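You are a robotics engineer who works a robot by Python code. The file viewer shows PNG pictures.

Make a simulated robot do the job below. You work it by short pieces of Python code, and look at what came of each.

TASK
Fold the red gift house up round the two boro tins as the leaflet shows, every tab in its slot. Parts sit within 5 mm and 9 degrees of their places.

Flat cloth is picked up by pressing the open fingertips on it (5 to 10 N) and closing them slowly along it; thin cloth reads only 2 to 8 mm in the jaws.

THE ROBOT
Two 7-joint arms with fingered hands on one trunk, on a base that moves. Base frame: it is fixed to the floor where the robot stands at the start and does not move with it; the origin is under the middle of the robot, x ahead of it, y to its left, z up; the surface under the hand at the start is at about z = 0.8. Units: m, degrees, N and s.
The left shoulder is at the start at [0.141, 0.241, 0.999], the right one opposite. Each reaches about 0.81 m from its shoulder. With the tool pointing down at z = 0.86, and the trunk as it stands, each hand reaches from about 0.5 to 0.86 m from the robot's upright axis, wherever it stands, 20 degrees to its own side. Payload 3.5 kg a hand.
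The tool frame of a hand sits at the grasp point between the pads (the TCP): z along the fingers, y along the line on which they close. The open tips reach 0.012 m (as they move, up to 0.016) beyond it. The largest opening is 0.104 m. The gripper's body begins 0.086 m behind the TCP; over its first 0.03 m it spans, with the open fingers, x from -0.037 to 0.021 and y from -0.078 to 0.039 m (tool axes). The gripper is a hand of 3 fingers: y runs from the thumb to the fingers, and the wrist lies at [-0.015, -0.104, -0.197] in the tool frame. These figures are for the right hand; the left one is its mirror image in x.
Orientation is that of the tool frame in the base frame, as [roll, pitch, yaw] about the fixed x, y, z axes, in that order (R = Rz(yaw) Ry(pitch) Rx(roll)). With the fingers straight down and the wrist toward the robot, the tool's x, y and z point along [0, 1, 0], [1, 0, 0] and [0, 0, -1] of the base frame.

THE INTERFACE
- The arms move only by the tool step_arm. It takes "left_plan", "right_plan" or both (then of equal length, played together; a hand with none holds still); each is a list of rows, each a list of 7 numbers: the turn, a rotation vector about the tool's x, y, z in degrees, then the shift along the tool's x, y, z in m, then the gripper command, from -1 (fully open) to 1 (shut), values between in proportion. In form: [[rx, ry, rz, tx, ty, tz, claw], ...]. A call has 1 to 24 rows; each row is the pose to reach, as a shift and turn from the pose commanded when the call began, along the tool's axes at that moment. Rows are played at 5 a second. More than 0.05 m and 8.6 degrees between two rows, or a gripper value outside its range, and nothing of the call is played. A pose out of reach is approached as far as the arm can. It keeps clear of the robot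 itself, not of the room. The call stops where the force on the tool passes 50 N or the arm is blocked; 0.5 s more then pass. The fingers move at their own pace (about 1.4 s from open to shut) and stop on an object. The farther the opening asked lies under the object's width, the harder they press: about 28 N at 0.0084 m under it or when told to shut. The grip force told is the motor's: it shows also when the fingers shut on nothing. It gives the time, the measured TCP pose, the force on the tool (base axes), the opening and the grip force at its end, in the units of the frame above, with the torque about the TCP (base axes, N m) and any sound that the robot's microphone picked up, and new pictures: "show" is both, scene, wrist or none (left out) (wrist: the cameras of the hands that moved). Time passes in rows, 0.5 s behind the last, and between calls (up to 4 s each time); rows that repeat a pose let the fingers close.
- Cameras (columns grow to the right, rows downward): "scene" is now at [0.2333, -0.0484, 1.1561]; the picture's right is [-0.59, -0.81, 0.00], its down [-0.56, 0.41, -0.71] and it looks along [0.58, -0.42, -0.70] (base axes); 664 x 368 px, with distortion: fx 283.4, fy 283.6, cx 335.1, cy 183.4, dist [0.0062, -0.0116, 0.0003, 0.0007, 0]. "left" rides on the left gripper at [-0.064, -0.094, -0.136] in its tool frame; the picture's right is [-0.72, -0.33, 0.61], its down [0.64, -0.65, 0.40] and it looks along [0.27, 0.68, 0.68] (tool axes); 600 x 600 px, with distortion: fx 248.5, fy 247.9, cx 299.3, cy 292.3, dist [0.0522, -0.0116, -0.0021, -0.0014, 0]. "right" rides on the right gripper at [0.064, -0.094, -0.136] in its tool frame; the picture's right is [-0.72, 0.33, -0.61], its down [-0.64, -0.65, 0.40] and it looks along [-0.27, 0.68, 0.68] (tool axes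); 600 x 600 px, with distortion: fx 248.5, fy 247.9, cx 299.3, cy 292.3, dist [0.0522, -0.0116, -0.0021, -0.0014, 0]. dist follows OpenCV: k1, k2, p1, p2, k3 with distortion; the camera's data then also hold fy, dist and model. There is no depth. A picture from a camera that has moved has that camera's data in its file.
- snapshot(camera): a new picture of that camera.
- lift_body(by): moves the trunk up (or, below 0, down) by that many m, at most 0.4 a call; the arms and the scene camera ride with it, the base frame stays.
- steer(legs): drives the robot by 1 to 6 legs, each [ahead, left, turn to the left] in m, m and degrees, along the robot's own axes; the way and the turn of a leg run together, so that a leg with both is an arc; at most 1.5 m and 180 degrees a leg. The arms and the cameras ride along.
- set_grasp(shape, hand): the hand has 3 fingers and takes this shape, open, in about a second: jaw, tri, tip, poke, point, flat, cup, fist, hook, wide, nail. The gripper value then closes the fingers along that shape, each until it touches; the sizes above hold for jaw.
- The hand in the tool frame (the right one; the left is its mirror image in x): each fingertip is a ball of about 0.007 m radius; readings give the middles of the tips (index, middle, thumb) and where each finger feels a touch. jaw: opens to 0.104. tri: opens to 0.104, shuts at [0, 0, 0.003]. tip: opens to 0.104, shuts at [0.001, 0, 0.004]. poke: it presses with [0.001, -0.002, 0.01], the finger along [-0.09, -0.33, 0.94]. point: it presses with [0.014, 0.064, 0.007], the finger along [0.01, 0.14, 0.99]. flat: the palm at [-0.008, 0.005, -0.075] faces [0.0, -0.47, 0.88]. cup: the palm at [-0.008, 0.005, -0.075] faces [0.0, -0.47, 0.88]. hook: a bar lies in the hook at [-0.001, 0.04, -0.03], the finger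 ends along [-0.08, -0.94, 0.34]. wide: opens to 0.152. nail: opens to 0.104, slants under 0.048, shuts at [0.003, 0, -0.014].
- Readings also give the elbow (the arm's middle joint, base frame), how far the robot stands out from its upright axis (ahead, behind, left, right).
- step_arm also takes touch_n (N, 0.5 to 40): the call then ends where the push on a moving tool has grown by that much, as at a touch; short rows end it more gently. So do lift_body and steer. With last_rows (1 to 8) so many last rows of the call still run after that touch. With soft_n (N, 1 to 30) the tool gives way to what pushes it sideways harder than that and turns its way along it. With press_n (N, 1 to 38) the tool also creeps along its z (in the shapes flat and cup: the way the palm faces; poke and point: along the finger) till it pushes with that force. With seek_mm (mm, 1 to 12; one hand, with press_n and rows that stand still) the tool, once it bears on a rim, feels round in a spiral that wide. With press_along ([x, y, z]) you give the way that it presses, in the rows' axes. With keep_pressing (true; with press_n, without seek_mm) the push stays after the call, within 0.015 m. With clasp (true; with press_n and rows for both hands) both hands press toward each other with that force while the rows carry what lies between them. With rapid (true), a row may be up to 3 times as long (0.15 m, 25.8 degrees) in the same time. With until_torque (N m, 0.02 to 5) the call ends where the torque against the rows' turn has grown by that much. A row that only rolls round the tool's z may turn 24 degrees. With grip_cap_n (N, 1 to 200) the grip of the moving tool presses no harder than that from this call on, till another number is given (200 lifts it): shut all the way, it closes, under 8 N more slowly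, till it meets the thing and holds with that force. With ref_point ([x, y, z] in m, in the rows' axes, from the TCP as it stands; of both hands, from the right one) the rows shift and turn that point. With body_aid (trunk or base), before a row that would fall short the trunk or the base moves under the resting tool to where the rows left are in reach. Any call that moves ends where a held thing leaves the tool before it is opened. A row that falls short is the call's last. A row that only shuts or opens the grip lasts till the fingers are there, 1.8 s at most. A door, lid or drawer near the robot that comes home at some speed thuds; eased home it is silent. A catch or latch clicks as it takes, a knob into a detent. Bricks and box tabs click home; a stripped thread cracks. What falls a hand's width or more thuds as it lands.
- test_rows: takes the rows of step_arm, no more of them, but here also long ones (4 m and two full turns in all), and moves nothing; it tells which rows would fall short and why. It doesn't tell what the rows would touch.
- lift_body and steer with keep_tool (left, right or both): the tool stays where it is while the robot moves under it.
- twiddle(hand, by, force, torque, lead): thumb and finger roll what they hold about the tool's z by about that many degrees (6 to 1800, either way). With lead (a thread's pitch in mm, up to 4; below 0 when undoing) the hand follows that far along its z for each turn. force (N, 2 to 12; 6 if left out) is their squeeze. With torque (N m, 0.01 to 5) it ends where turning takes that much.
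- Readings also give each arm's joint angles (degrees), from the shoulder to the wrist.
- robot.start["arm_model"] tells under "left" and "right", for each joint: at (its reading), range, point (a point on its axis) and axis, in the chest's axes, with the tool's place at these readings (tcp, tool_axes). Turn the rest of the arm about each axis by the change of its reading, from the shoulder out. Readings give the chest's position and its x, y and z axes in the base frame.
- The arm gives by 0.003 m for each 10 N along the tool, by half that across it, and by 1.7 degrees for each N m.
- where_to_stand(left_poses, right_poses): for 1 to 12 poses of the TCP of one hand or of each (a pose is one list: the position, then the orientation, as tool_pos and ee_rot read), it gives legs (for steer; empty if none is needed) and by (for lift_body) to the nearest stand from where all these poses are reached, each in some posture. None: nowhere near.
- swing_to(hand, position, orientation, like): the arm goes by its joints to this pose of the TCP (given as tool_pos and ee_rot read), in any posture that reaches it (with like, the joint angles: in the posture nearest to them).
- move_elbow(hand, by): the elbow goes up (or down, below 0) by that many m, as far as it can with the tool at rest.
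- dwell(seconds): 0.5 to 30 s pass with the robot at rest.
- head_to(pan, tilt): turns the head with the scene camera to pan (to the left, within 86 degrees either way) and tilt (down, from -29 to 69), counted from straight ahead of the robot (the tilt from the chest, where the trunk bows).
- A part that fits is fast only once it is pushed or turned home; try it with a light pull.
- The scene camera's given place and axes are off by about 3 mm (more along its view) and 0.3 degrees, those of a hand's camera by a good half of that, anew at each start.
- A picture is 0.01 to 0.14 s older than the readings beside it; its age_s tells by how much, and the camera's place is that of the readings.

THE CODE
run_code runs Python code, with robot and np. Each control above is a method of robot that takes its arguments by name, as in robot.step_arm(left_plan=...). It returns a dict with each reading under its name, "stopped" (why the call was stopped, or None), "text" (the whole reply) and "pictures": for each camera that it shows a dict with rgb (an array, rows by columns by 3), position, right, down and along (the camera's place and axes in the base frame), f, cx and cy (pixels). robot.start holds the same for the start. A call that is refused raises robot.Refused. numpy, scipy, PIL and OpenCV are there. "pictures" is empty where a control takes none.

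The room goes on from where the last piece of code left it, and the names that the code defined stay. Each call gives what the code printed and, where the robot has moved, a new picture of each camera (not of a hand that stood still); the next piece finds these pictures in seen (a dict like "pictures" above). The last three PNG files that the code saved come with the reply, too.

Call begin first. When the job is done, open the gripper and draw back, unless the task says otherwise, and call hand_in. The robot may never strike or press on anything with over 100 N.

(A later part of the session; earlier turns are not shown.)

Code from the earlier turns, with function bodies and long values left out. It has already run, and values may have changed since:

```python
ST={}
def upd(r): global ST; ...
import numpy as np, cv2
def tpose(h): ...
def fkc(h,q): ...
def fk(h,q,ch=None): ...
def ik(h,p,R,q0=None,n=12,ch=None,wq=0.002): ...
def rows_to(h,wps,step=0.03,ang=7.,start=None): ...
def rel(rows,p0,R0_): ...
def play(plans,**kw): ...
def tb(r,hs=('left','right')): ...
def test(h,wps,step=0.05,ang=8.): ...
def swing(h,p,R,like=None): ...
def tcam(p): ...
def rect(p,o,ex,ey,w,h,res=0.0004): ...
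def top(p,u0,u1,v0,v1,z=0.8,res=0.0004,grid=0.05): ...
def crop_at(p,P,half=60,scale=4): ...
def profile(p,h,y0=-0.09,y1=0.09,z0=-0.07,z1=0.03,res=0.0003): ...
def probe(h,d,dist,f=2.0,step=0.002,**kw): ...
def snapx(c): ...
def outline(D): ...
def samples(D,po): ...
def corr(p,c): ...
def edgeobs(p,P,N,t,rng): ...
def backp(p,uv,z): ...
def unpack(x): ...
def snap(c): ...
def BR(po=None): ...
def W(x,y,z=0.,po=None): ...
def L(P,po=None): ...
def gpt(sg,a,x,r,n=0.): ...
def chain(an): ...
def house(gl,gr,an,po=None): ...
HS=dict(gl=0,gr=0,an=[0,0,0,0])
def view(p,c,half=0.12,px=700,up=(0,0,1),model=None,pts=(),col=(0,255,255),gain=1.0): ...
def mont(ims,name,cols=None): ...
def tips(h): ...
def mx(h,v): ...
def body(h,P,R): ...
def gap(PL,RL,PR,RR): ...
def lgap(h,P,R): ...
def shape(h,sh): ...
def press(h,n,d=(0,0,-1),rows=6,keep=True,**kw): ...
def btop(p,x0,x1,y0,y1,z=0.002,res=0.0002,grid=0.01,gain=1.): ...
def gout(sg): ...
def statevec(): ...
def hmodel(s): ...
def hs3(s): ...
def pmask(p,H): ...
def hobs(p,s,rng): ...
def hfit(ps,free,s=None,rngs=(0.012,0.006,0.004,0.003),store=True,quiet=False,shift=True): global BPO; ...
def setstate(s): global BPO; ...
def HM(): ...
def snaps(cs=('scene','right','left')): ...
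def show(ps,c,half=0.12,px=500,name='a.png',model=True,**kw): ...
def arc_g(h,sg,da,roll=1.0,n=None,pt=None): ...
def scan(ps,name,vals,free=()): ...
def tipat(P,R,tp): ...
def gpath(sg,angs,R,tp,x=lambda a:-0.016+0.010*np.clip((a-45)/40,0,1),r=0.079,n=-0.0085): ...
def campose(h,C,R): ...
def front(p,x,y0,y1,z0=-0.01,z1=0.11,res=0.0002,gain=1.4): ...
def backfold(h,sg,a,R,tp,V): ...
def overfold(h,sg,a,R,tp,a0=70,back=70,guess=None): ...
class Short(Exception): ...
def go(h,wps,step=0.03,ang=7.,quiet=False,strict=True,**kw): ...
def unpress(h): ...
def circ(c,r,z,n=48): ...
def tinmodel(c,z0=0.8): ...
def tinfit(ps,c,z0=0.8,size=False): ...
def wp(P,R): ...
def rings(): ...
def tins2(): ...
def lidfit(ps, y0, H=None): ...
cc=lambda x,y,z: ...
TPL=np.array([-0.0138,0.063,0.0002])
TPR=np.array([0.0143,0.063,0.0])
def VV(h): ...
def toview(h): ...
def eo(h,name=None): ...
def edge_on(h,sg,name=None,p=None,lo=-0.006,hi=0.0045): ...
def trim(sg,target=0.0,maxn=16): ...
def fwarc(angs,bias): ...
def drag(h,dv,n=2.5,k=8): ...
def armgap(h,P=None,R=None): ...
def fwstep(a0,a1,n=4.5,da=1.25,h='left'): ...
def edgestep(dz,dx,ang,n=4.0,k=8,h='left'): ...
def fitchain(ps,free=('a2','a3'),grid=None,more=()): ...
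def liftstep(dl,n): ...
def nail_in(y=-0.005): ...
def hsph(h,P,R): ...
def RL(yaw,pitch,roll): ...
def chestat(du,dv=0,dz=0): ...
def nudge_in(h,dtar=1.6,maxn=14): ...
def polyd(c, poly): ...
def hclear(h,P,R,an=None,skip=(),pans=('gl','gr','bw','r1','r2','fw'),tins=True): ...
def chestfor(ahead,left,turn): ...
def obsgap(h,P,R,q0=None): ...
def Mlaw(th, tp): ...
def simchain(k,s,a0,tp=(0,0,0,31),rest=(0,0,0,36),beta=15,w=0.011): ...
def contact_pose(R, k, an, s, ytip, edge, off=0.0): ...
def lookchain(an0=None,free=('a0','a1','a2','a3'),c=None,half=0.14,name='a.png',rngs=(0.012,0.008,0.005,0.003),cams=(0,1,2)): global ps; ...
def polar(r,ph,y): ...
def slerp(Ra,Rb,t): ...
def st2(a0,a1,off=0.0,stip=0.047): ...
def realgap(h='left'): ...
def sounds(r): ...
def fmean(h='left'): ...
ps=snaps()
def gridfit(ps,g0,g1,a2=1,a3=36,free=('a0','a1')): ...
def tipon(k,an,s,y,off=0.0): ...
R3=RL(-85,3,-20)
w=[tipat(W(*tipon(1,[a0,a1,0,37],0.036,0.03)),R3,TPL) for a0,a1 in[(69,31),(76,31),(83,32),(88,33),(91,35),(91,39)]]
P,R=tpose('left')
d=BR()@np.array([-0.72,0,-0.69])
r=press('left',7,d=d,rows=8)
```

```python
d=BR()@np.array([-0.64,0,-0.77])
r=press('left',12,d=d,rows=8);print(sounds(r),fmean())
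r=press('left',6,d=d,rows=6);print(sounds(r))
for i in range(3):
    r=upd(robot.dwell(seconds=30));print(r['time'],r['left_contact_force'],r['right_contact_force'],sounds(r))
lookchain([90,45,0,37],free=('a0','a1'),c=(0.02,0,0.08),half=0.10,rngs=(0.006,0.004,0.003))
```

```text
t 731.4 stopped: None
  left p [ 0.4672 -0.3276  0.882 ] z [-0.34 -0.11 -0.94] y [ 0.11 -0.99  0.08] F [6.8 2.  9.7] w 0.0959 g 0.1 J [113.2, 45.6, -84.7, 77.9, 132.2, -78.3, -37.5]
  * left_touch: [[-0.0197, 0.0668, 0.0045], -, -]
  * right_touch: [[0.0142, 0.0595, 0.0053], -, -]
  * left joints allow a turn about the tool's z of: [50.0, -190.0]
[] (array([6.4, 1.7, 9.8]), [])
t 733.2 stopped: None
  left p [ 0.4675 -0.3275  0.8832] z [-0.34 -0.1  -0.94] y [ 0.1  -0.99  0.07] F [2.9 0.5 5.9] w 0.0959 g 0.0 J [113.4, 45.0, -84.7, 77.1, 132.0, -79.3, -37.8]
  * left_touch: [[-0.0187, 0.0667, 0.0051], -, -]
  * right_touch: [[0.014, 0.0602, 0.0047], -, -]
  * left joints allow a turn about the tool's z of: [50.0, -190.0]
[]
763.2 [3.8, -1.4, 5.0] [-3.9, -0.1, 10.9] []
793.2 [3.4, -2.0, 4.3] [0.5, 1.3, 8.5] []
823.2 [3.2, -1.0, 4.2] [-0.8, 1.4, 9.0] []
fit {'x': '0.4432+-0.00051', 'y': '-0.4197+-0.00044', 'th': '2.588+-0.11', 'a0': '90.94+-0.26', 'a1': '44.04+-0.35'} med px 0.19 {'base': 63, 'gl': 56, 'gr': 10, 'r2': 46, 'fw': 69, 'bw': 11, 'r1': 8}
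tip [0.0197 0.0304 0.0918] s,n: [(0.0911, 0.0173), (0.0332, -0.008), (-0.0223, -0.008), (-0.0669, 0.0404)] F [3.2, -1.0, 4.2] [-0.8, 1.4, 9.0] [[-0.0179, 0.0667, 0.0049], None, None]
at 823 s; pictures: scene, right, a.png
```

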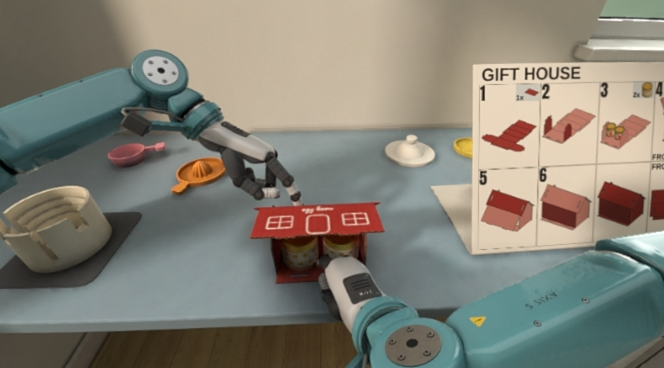

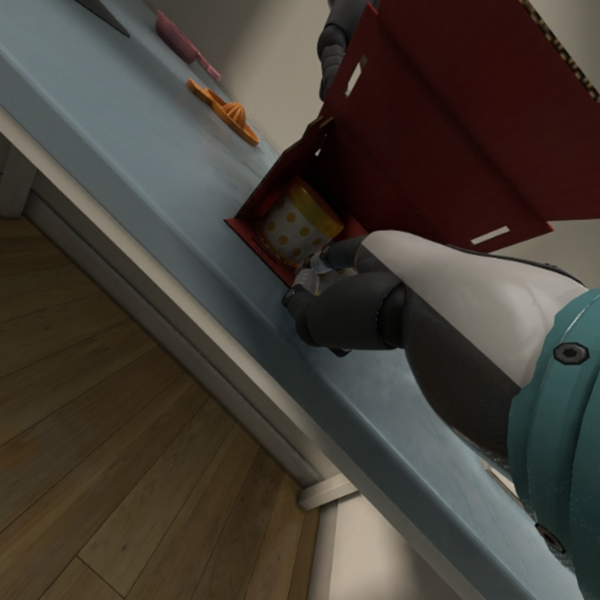

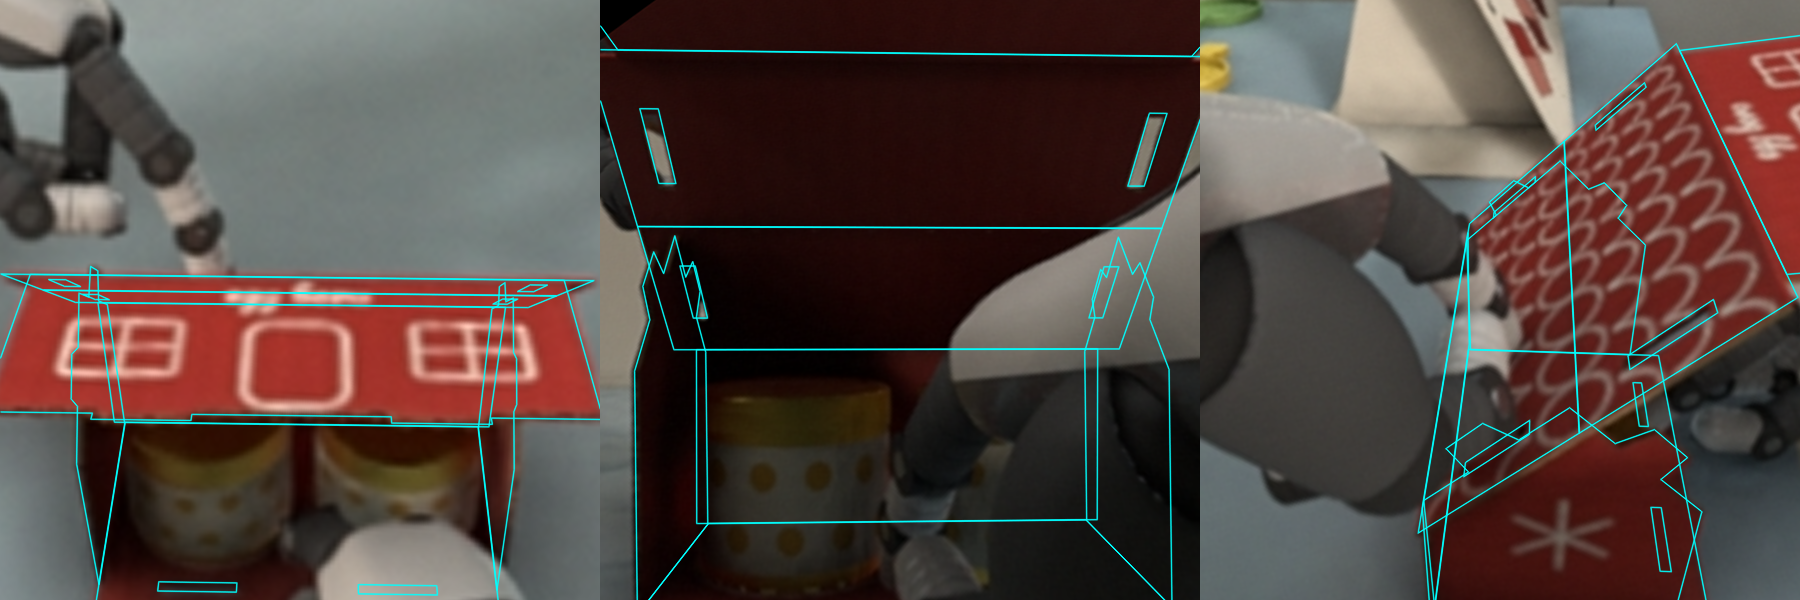

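```python
print('right tip',L(tips('right')[0]),ST['right_touch'])
R3=tpose('left')[1]
w=[tipat(W(*tipon(1,[a0,a1,0,37],0.034,0.03,-0.001)),R3,TPL) for a0,a1 in[(90,44),(89,42),(87,41),(84,40),(80,38),(76,36),(70,32),(64,30)]]
r=go('left',w,step=0.002,quiet=True);print(sounds(r),ST.get('left_still pressing with'),fmean())
ps=snaps();gridfit(ps,range(68,93,2),range(30,47,2),a2=0,a3=37)
lookchain(None,free=('a0','a1','a2','a3'),c=(0.03,0,0.09),half=0.11,rngs=(0.004,0.003))
```

```text
right tip [-0.0227 -0.0007  0.0065] [[0.014, 0.0612, 0.0043], None, None]
[] None (array([ 0.2,  0.5, -0.5]), [])
fit {'x': '0.443+-0.00083', 'y': '-0.4202+-0.00038', 'th': '2.683+-0.069', 'a0': '68.87+-0.15', 'a1': '30.84+-0.18'} med px 0.15 {'base': 58, 'gl': 66, 'gr': 30, 'r1': 50, 'r2': 17, 'fw': 60, 'bw': 26}
fit {'x': '0.443+-0.00038', 'y': '-0.4201+-0.0004', 'th': '2.646+-0.071', 'a0': '69.13+-0.17', 'a1': '28.76+-1.3', 'a2': '3.253+-2.4', 'a3': '36.25+-1.3'} med px 0.18 {'base': 58, 'gl': 66, 'gr': 31, 'r1': 52, 'r2': 13, 'fw': 66, 'bw': 29}
tip [0.0714 0.0301 0.0914] s,n: [(0.0962, 0.0015), (0.031, -0.0153), (-0.0254, -0.0139), (-0.0734, 0.0366)] F [0.2, 0.5, -0.5] [-0.4, 0.0, 9.6] None
at 830 s; pictures: scene, right, left, a.png
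```

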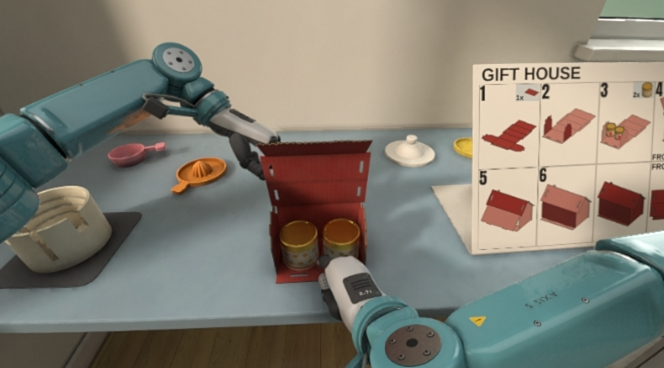

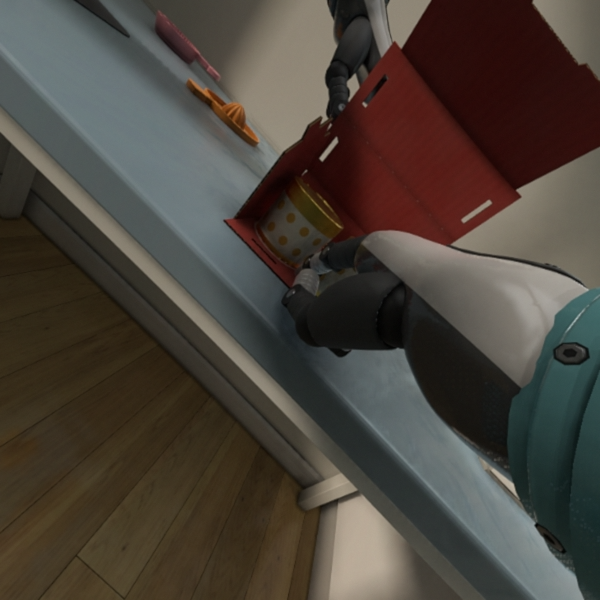

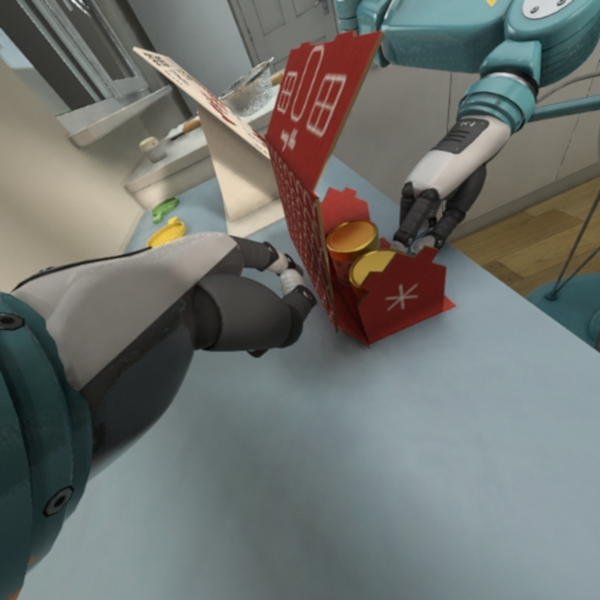

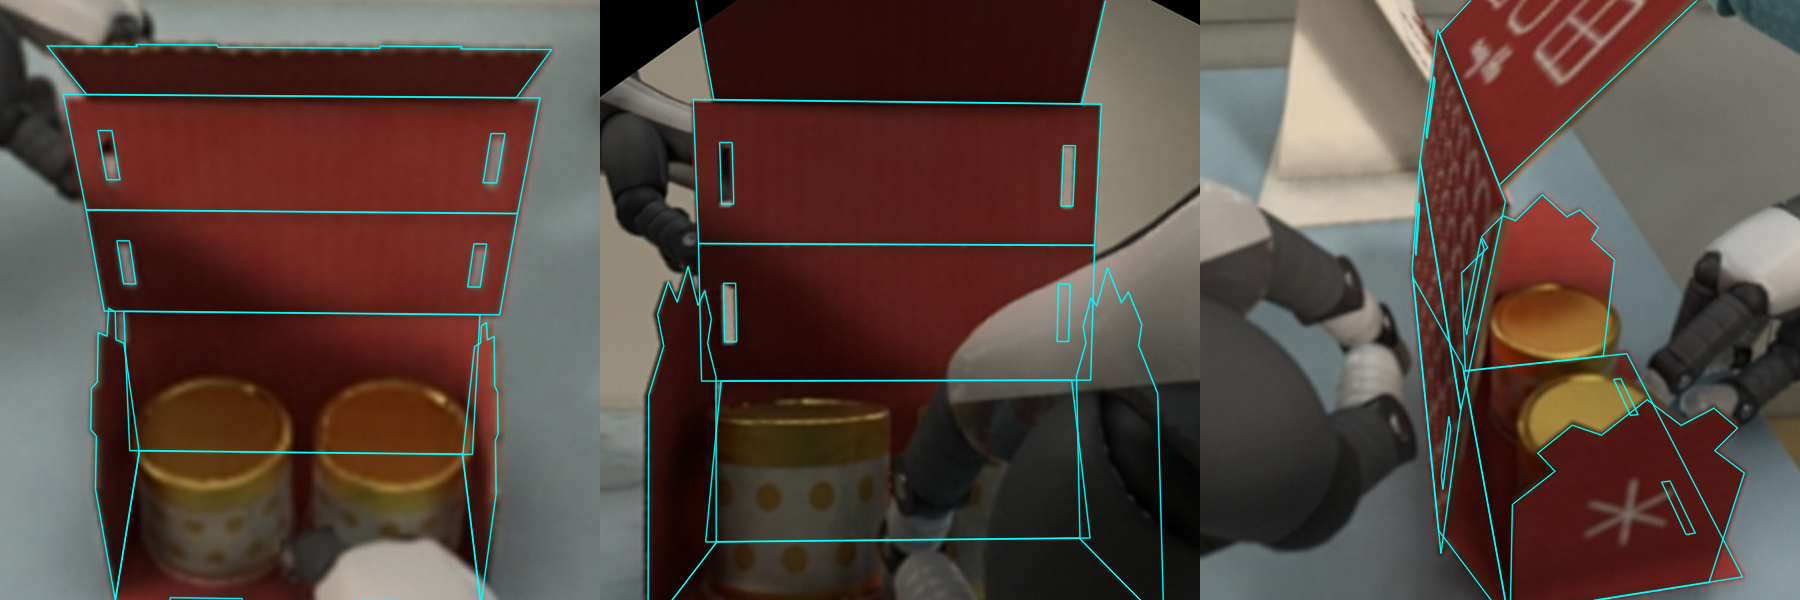

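```python
HS['an']=[69,31,0,37]
def st3(a0,a1,a2,s=None,y=0.028,off=0.0):
    tot=a0+a1+a2;t=np.clip((tot-135)/80,0,1)
    R=RL(-85+8*t,3+2*t,-20+32*t)
    if s is None: s=0.046-0.007*np.radians(tot-100-32*t)*0.8
    an=[a0,a1,a2,37];return tipon(2,an,s,y,off),R,an
S3=[(69,31,0),(74,33,1),(79,36,2),(84,39,3),(88,42,4),(90.5,45,6),(90.5,45,12),(90.5,45,20),(90.5,45,30),(90,45,45),(90,45,60),(90,45,75),(90,45,90)]
for s in S3:
    tp,R,an=st3(*s);P,_=tipat(W(*tp),R,TPL);o=ik('left',P,R,q0=ST['left_joint angles'],n=1)
    print(s,np.round(tp,3),hclear('left',P,R,an=an,skip=range(2),pans=('gl','r1','r2','fw'),tins=False),np.round(o[0][1]).astype(int) if o else None,'R:',hclear('right',*tpose('right'),an=an,pans=('r2','fw'),tins=False),gap(P,R,*tpose('right'))[0])
test('left',[tipat(W(*st3(*s)[0]),st3(*s)[1],TPL) for s in S3])
```

```text
(69, 31, 0) [0.049 0.028 0.16 ] {'gl': (84, 2), 'r1': (51, 2), 'r2': (4, 2), 'fw': (4, 2), 'tab': (165, 2)} [113  36 -67  63 122 -94 -31] R: {'r2': (114, 14), 'fw': (130, 14), 'tab': (-1, 0)} 0.208
(74, 33, 1) [0.031 0.028 0.158] {'gl': (78, 2), 'r1': (49, 2), 'r2': (6, 2), 'fw': (6, 2), 'tab': (164, 2)} [112  40 -66  71 122 -92 -28] R: {'r2': (103, 14), 'fw': (113, 14), 'tab': (-1, 0)} 0.196
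(79, 36, 2) [0.012 0.028 0.154] {'gl': (69, 2), 'r1': (48, 2), 'r2': (7, 2), 'fw': (7, 2), 'tab': (159, 2)} [110  43 -65  78 122 -90 -24] R: {'r2': (90, 14), 'fw': (94, 14), 'tab': (-1, 0)} 0.181
(84, 39, 3) [-0.006  0.028  0.148] {'gl': (62, 9), 'r1': (46, 2), 'r2': (9, 2), 'fw': (9, 2), 'tab': (153, 2)} [108  45 -64  85 122 -88 -22] R: {'r2': (75, 14), 'fw': (75, 14), 'tab': (-1, 0)} 0.167
(88, 42, 4) [-0.02   0.028  0.14 ] {'gl': (51, 11), 'r1': (44, 2), 'r2': (10, 2), 'fw': (11, 2), 'tab': (146, 2)} [106  47 -63  90 122 -86 -20] R: {'r2': (62, 14), 'fw': (56, 15), 'tab': (-1, 0)} 0.154
(90.5, 45, 6) [-0.031  0.028  0.133] {'gl': (44, 11), 'r1': (42, 11), 'r2': (10, 2), 'fw': (12, 2), 'tab': (138, 2)} [104  50 -62  96 120 -83 -17] R: {'r2': (50, 14), 'fw': (37, 15), 'tab': (-1, 0)} 0.143
(90.5, 45, 12) [-0.033  0.028  0.13 ] {'gl': (42, 11), 'r1': (40, 11), 'r2': (10, 2), 'fw': (12, 2), 'tab': (135, 2)} [104  51 -62 100 118 -81 -16] R: {'r2': (45, 14), 'fw': (26, 15), 'tab': (-1, 0)} 0.139
(90.5, 45, 20) [-0.037  0.028  0.125] {'gl': (40, 11), 'r1': (38, 11), 'r2': (11, 2), 'fw': (13, 2), 'tab': (130, 2)} [103  53 -61 104 115 -79 -15] R: {'r2': (37, 14), 'fw': (10, 15), 'tab': (-1, 0)} 0.134
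(90.5, 45, 30) [-0.039  0.028  0.118] {'gl': (37, 11), 'r1': (35, 11), 'r2': (11, 2), 'fw': (14, 2), 'tab': (124, 2)} [103  55 -61 109 111 -75 -13] R: {'r2': (28, 14), 'fw': (-9, 15), 'tab': (-1, 0)} 0.127
(90, 45, 45) [-0.041  0.028  0.108] {'gl': (33, 11), 'r1': (31, 11), 'r2': (11, 2), 'fw': (16, 2), 'tab': (114, 2)} [102  58 -61 116 105 -71 -10] R: {'r2': (16, 14), 'fw': (-13, 15), 'tab': (-1, 0)} 0.118
(90, 45, 60) [-0.04   0.028  0.098] {'gl': (25, 11), 'r1': (27, 11), 'r2': (11, 2), 'fw': (18, 2), 'tab': (104, 2)} [101  60 -62 122  98 -68  -7] R: {'r2': (7, 14), 'fw': (-14, 14), 'tab': (-1, 0)} 0.109
(90, 45, 75) [-0.037  0.028  0.088] {'gl': (18, 11), 'r1': (23, 11), 'r2': (11, 2), 'fw': (20, 2), 'tab': (94, 2)} [101  62 -63 128  90 -65  -2] R: {'r2': (8, 14), 'fw': (-9, 5), 'tab': (-1, 0)} 0.1
(90, 45, 90) [-0.031  0.028  0.08 ] {'gl': (10, 11), 'r1': (16, 11), 'r2': (10, 2), 'fw': (22, 2), 'tab': (86, 2)} [100  62 -64 129  86 -64  -1] R: {'r2': (17, 14), 'fw': (-6, 3), 'tab': (-1, 0)} 0.095
every row is in reach
left fingertips at the last pose, as now bent (base frame): [[0.295, -0.485, 0.88], [0.305, -0.41, 0.935], [0.285, -0.451, 0.902]]
at 830 s; pictures: scene
```

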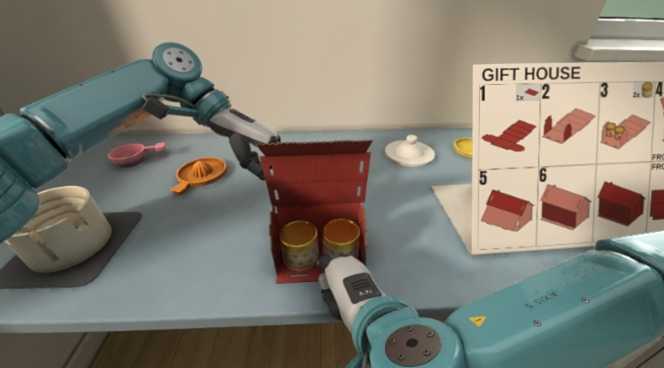

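```python
tp,R,an=st3(69,31,0,off=-0.008)
go('left',[tipat(W(0.07,0.028,0.13),R,TPL),tipat(W(*tp),R,TPL)],step=0.015,quiet=True)
w=[tipat(W(*st3(*s)[0]),st3(*s)[1],TPL) for s in S3[:5]]
r=go('left',w,step=0.005);print(fmean())
lookchain([88,42,4,37],free=('a0','a1','a2'),c=(0.0,0,0.09),half=0.11,rngs=(0.008,0.005,0.003))
```

```text
t 836.1 stopped: None
  left p [ 0.4246 -0.3273  0.934 ] z [-0.34 -0.1  -0.94] y [ 0.14 -0.99  0.06] F [-0.5 -0.3  0.5] w 0.0001 g 0.1 J [118.9, 50.2, -82.4, 89.5, 132.2, -78.5, -25.6]
  * left_touch: [[-0.0161, 0.0614, 0.0053], -, -]
  * right_touch: [[0.0135, 0.0613, 0.0038], -, -]
  * left joints allow a turn about the tool's z of: [60.0, -190.0]
(array([ 0. ,  0.2, -0.3]), [])
fit {'x': '0.4422+-0.00064', 'y': '-0.4202+-0.00033', 'th': '2.642+-0.12', 'a0': '90.12+-0.27', 'a1': '40.3+-0.64', 'a2': '0.8387+-0.7'} med px 0.13 {'base': 68, 'gl': 45, 'gr': 10, 'r2': 37, 'fw': 63, 'bw': 13, 'r1': 8}
tip [-0.021   0.0298  0.1424] s,n: [(0.1415, 0.0592), (0.0992, -0.0065), (0.0436, -0.0071), (-0.0138, 0.0015)] F [0.0, 0.2, -0.3] [-1.3, 0.2, 9.8] [[-0.0176, 0.0622, 0.0056], None, None]
at 837 s; pictures: scene, right, left, a.png
```

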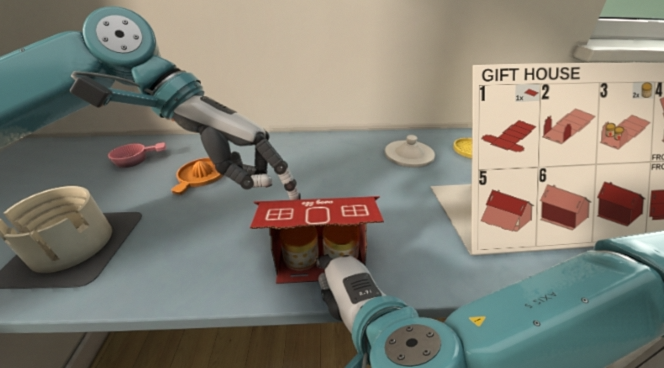

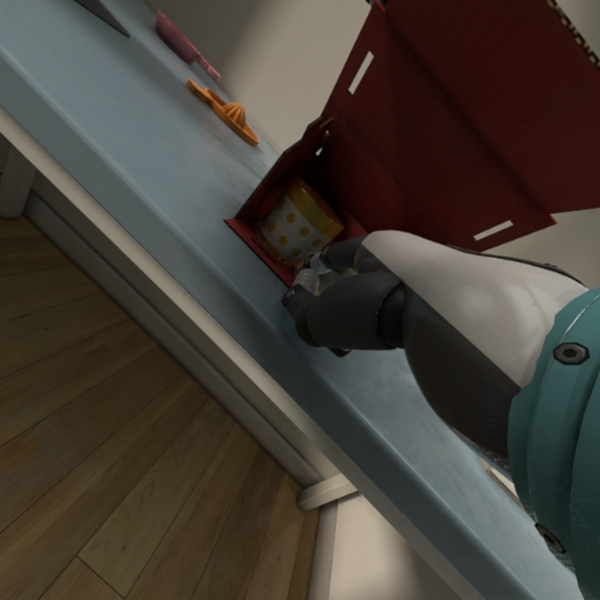

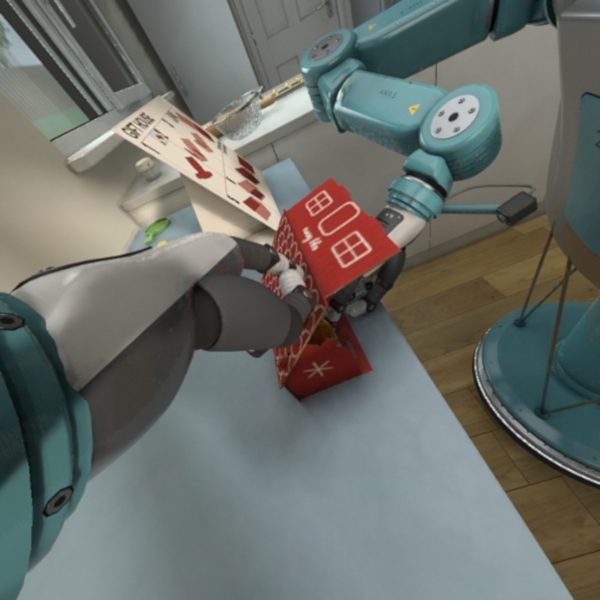

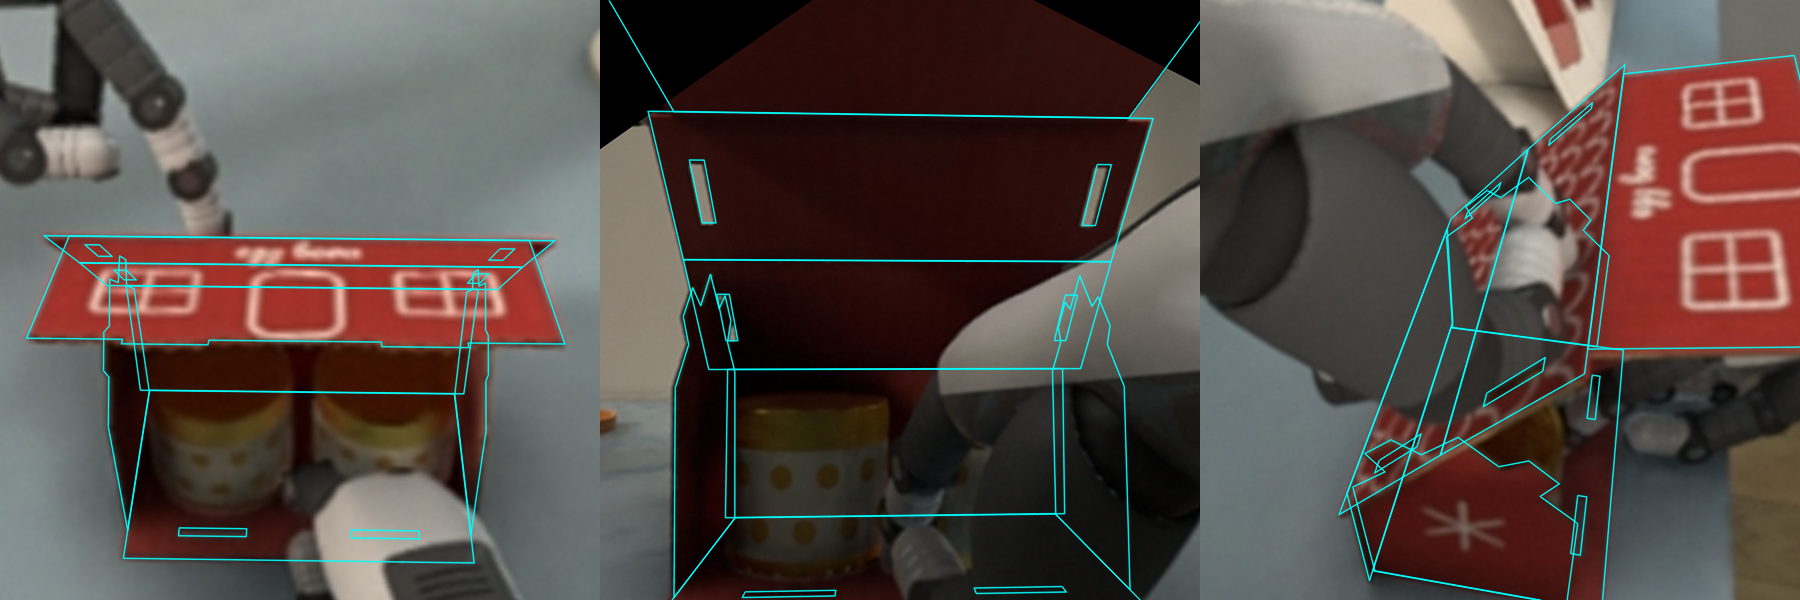

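```python
w=[tipat(W(*st3(*s)[0]),st3(*s)[1],TPL) for s in S3[5:7]]
r=go('left',w,step=0.003);print(fmean())
lookchain([90,45,10,37],free=('a0','a1','a2','a3'),c=(0.0,0,0.09),half=0.11,rngs=(0.008,0.005,0.003))
P,R=tpose('right');tpR=L(tips('right')[0]);print(tpR)
wR=[tipat(W(tpR[0]-0.002,tpR[1],0.016),R,TPR),tipat(W(-0.06,-0.005,0.02),R,TPR),tipat(W(-0.075,-0.06,0.02),RL(18,19,0),TPR),tipat(W(-0.075,-0.115,0.025),RL(22,19,0),TPR)]
for x in wR: print(hclear('right',*x,pans=('gr','fw')),hclear('right',*x,an=[90,45,60,37],pans=('fw',),tins=False),lgap('right',*x))
test('right',wR)
```

```text
t 838.6 stopped: None
  left p [ 0.4119 -0.3317  0.9228] z [-0.25 -0.09 -0.96] y [ 0.15 -0.99  0.06] F [ 0.7 -0.4  0.9] w 0.0001 g 0.1 J [118.7, 54.1, -82.4, 98.9, 127.3, -72.6, -22.7]
  * left_touch: [[-0.0168, 0.065, 0.0048], -, -]
  * right_touch: [[0.014, 0.0613, 0.0038], -, -]
  * left joints allow a turn about the tool's z of: [80.0, -210.0]
(array([ 0.7, -0.8,  2. ]), [])
fit {'x': '0.4424+-0.00058', 'y': '-0.4203+-0.00037', 'th': '2.663+-0.14', 'a0': '89.8+-0.29', 'a1': '45.89+-0.62', 'a2': '11.86+-0.7', 'a3': '36.64+-1'} med px 0.19 {'base': 68, 'gl': 36, 'gr': 6, 'bw': 20, 'r1': 28, 'r2': 45, 'fw': 36}
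tip [-0.0336  0.026   0.1303] s,n: [(0.1291, 0.0725), (0.0989, 0.0021), (0.0429, -0.0069), (-0.0142, 0.002)] F [0.7, -0.8, 2.0] [-0.2, -0.2, 10.5] [[-0.0171, 0.0638, 0.0055], None, None]
[-0.0225  0.0003  0.0062]
{'gr': (33, 11), 'fw': (16, 15), 'tin': (4, 0), 'tab': (9, 0)} {'fw': (-11, 6), 'tab': (9, 0)} 0.218
{'gr': (58, 0), 'fw': (20, 14), 'tin': (29, 0), 'tab': (13, 0)} {'fw': (-8, 4), 'tab': (13, 0)} 0.227
{'gr': (30, 0), 'fw': (27, 14), 'tin': (42, 0), 'tab': (13, 0)} {'fw': (-7, 3), 'tab': (13, 0)} 0.183
{'gr': (53, 0), 'fw': (66, 7), 'tin': (74, 0), 'tab': (18, 0)} {'fw': (39, 2), 'tab': (18, 0)} 0.142
right hand would fall short: row 4, 5, 6 (row 4: joint 4 at its end (1 is at the shoulder); short by 0.031 m and 3.0 degrees; the last pose is in reach with the trunk moved by 0.05 m; with body_aid the robot looks for a place from which the rows are in reach)
right fingertips at the last pose, as now bent (base frame): [[0.222, -0.618, 0.82], [0.143, -0.656, 0.854], [0.183, -0.62, 0.837]]
at 839 s; pictures: scene, right, left, a.png
```

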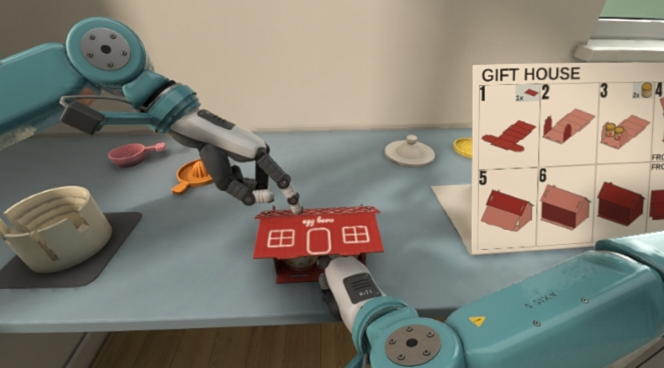

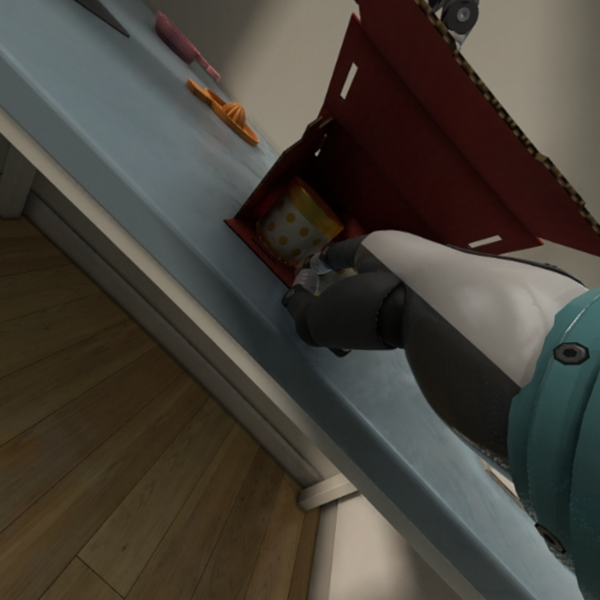

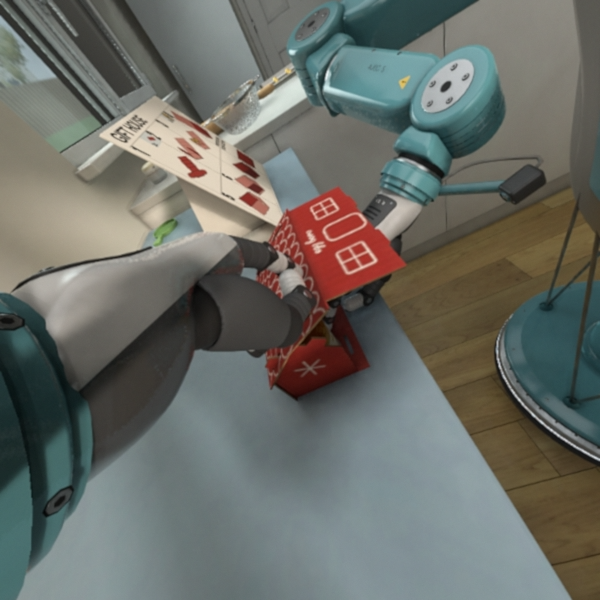

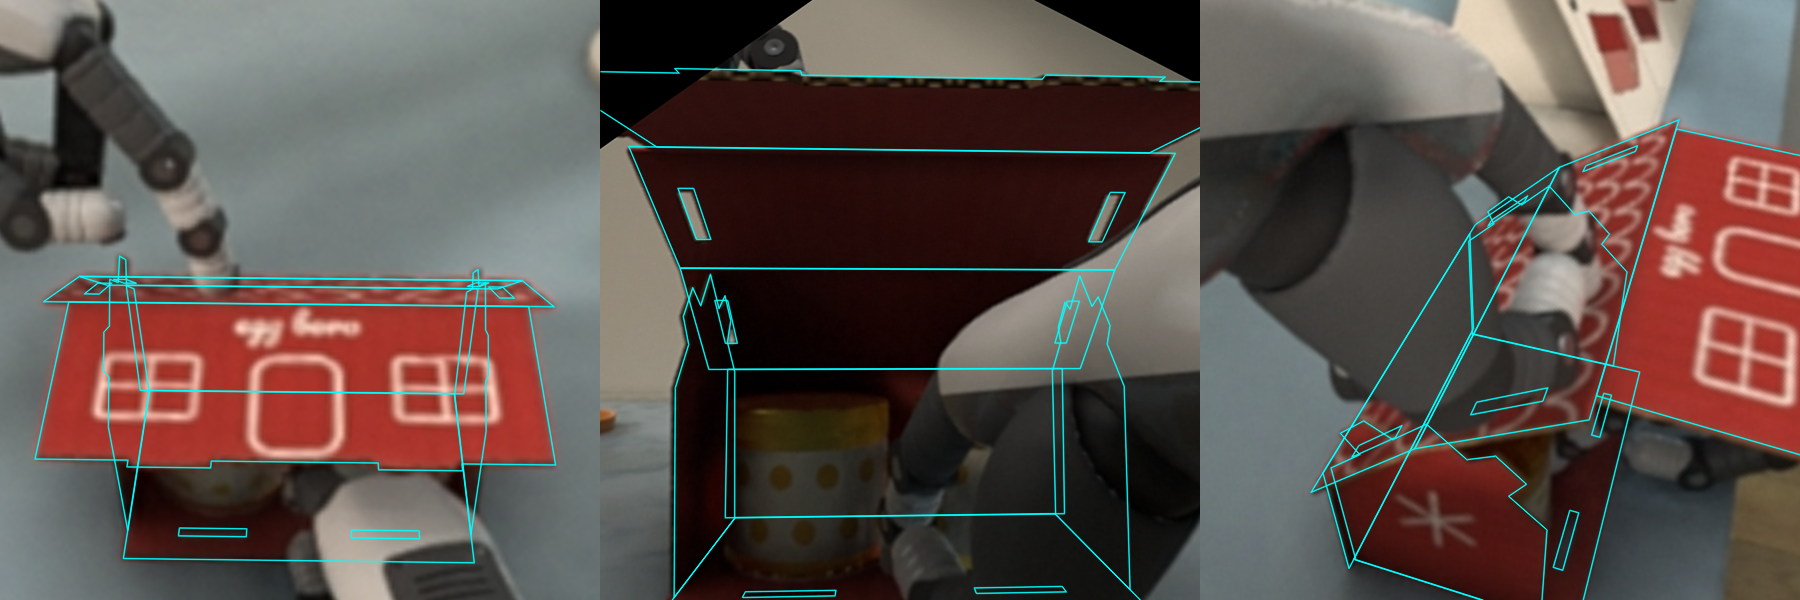

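```python
P,R=tpose('right')
r=upd(robot.step_arm(right_plan=rel([(P+np.array([0,0,0.002*k]),R,-1.0) for k in range(1,5)],P,R)));tb(r,['right','left'])
print(L(tips('right')[0]))
RH=RL(12,19,0)
wR=[tipat(W(-0.04,0.0,0.0155),tpose('right')[1],TPR),tipat(W(-0.07,0,0.017),RH,TPR),tipat(W(-0.10,0,0.018),RH,TPR)]
for x in wR: print(hclear('right',*x,pans=('gr','fw')))
print([hclear('right',*wR[-1],an=[90,45,a,37],pans=('fw',),tins=False)['fw'] for a in(20,30,40,50,60,70,80)])
test('right',wR)
```

```text
t 840.3 stopped: None
  right p [ 0.3662 -0.4498  0.7878] z [ 0.32  0.09 -0.94] y [0.91 0.23 0.33] F [1.9 0.7 4.1] w 0.0962 g 0.0 J [109.4, 16.5, -103.0, 131.2, 24.3, -86.4, 99.4]
  left p [ 0.4121 -0.3319  0.9225] z [-0.25 -0.09 -0.96] y [ 0.15 -0.99  0.06] F [ 0.5 -0.1  1.4] w 0.0 g 0.1 J [118.7, 54.0, -82.3, 98.9, 127.3, -72.6, -22.7]
  * left_touch: [[-0.0161, 0.0623, 0.0057], -, -]
  * right_touch: [[0.0136, 0.0593, 0.0061], -, -]
  * right joints allow a turn about the tool's z of: [80.0, -360.0]
[-0.0243 -0.0008  0.0073]
{'gr': (44, 11), 'fw': (18, 15), 'tin': (15, 0), 'tab': (8, 0)}
{'gr': (67, 0), 'fw': (23, 14), 'tin': (41, 0), 'tab': (10, 0)}
{'gr': (84, 0), 'fw': (39, 14), 'tin': (68, 0), 'tab': (11, 0)}
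[(28, 14), (20, 14), (24, 14), (17, 3), (12, 2), (14, 0), (28, 0)]
right hand would fall short: row 3 (row 3: the arm would meet the robot's body; short by 0.014 m and 0.0 degrees; the last pose is in reach with the trunk moved by 0.05 m; with body_aid the robot looks for a place from which the rows are in reach)
right fingertips at the last pose, as now bent (base frame): [[0.22, -0.499, 0.815], [0.138, -0.523, 0.849], [0.183, -0.495, 0.832]]
at 840 s; pictures: scene, right, left
```

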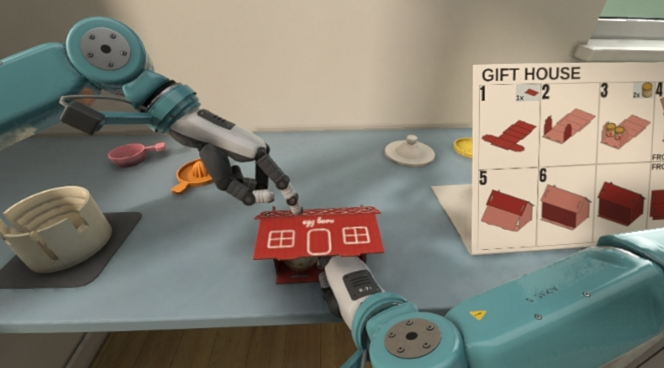

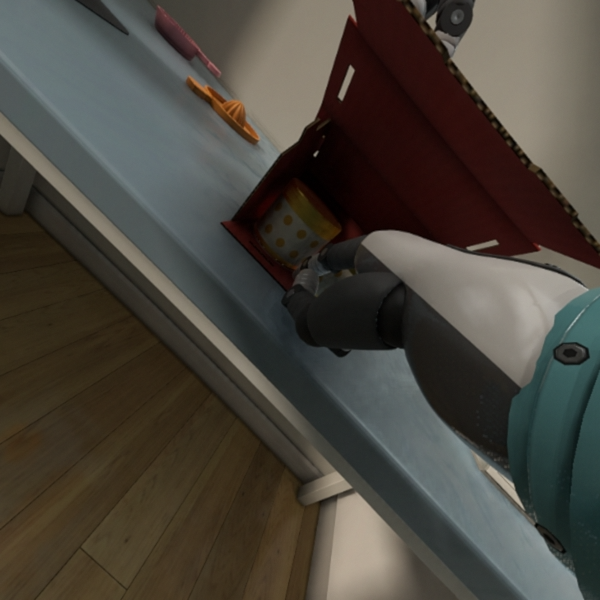

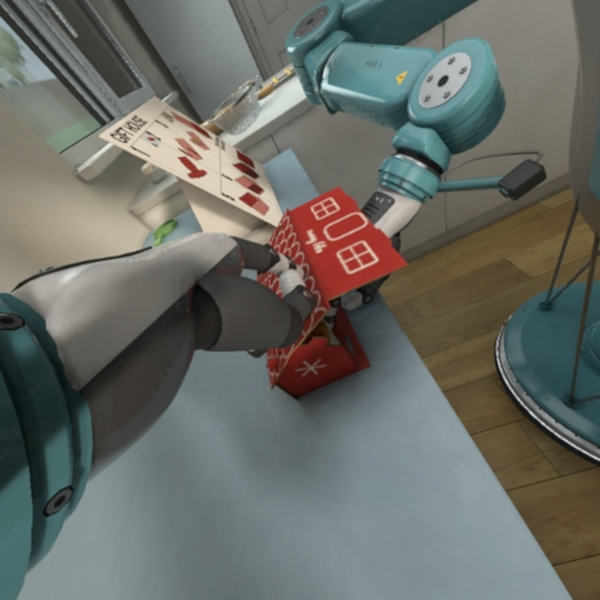

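```python
P,R=tpose('right')
r=upd(robot.step_arm(right_plan=rel([(P+np.array([0,0,0.002*k]),R,-1.0) for k in range(1,5)],P,R)));tb(r,['right'])
print(L(tips('right')[0]))
R=tpose('right')[1]
for (x,y,yaw,pitch) in[(-0.098,0,15,12),(-0.098,-0.01,15,15),(-0.098,0,20,14),(-0.098,0,10,10),(-0.098,0.01,22,16),(-0.06,-0.11,8,6)]:
    RH=RL(yaw,pitch,0)
    wR=[tipat(W(-0.04,0.0,0.0155),R,TPR),tipat(W(-0.07,y/2,0.016),slerp(R,RH,0.4),TPR),tipat(W(x,y,0.016),RH,TPR)]
    t=robot.test_rows(right_plan=rel(rows_to('right',wR,0.02,5),*tpose('right')))['text'].split('\n')[0][:110]
    print((x,y,yaw,pitch),[hclear('right',*q,pans=('fw',),tins=False)['fw'][0] for q in wR],[hclear('right',*wR[-1],an=[90,45,a,37],pans=('fw',),tins=False)['fw'][0] for a in(20,30,40,50,60,70,80)],t)
```

```text
t 841.5 stopped: None
  right p [ 0.3664 -0.45    0.7946] z [ 0.31  0.08 -0.95] y [0.92 0.24 0.32] F [ 0.1 -1.5 -0.7] w 0.0962 g 0.0 J [110.2, 16.6, -101.7, 131.4, 26.4, -86.7, 98.6]
  * left_touch: [[-0.0167, 0.0643, 0.0056], -, -]
  * right joints allow a turn about the tool's z of: [80.0, -80.0]
[-0.0232 -0.0015  0.015 ]
(-0.098, 0, 15, 12) [17, 20, 27] [16, 8, 14, 14, 9, 13, 25] every row is in reach
(-0.098, -0.01, 15, 15) [17, 22, 32] [20, 12, 17, 15, 10, 13, 25] right hand would fall short: row 5 (row 5: joint 4 at its end (1 is at the shoulder); short by 0.007 m and 1.0
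(-0.098, 0, 20, 14) [17, 21, 28] [17, 8, 13, 15, 9, 13, 25] every row is in reach
(-0.098, 0, 10, 10) [17, 19, 26] [15, 8, 15, 13, 9, 13, 25] every row is in reach
(-0.098, 0.01, 22, 16) [17, 22, 30] [19, 9, 13, 16, 10, 13, 25] every row is in reach
(-0.06, -0.11, 8, 6) [17, 19, 46] [39, 33, 33, 33, 32, 32, 30] every row is in reach
at 842 s; pictures: scene, right
```

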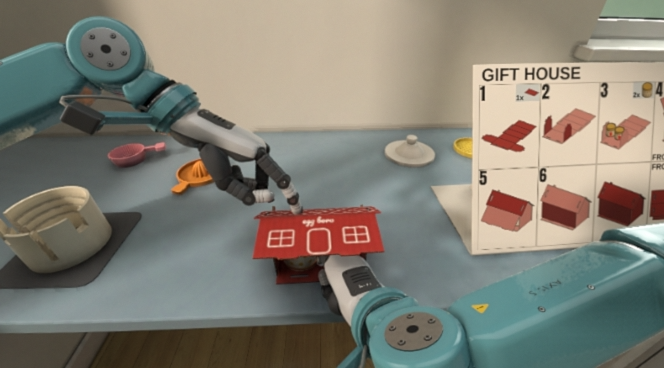

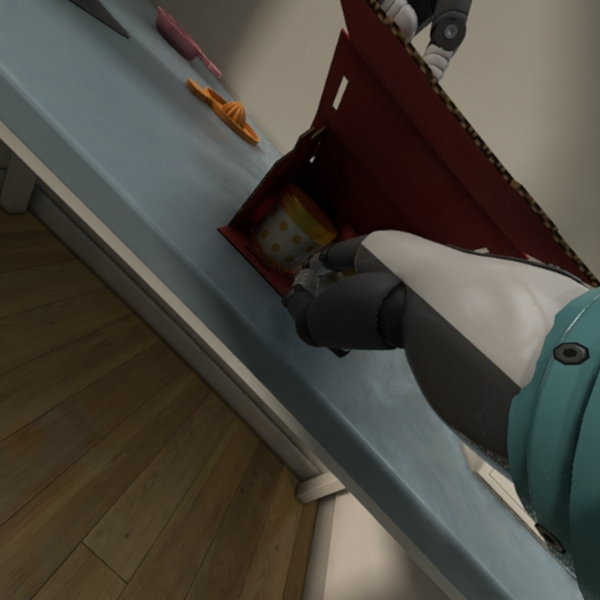

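```python
R=tpose('right')[1];RH=RL(8,6,0)
wR=[tipat(W(-0.04,0.0,0.0155),R,TPR),tipat(W(-0.07,-0.045,0.016),slerp(R,RH,0.35),TPR),tipat(W(-0.068,-0.085,0.016),slerp(R,RH,0.75),TPR),tipat(W(-0.062,-0.115,0.018),RH,TPR)]
rows=rows_to('right',wR,0.012,4)
cl=[hclear('right',q[0],q[1],pans=('fw','gr','r2')) for q in rows];m=min(min(v[0] for k,v in c.items() if k not in('tab','tin')) for c in cl);print(m,[c['tin'][0] for c in cl]);assert m>8
go('right',wR,step=0.012,ang=4)
lookchain(None,free=('a0','a1','a2','a3'),c=(-0.01,0,0.07),half=0.11,rngs=(0.006,0.004,0.003))
```

```text
15 [8, 15, 15, 17, 21, 27, 34, 36, 39, 43, 48, 53, 59, 65]
t 845.0 stopped: None
  right p [ 0.3269 -0.5625  0.812 ] z [ 0.11  0.02 -0.99] y [0.98 0.18 0.11] F [-0.5  0.5 -0.1] w 0.0962 g 0.1 J [117.2, 39.6, -97.2, 143.0, 47.6, -81.1, 89.4]
  * left_touch: [[-0.0163, 0.0634, 0.0061], -, -]
  * right joints allow a turn about the tool's z of: [80.0, -250.0]
fit {'x': '0.4406+-0.00048', 'y': '-0.4207+-0.00041', 'th': '3.564+-0.097', 'a0': '89.65+-0.26', 'a1': '45.97+-0.51', 'a2': '10.72+-0.58', 'a3': '36.5+-0.9'} med px 0.17 {'base': 121, 'gl': 36, 'gr': 28, 'r1': 41, 'r2': 47, 'fw': 40, 'bw': 27}
tip [-0.0313  0.0274  0.13  ] s,n: [(0.1286, 0.0706), (0.0972, 0.0009), (0.0412, -0.0068), (-0.0156, 0.003)] F [0.1, 0.5, 1.7] [-0.4, 0.6, -0.1] [[-0.0163, 0.0634, 0.0061], None, None]
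at 845 s; pictures: scene, right, a.png
```

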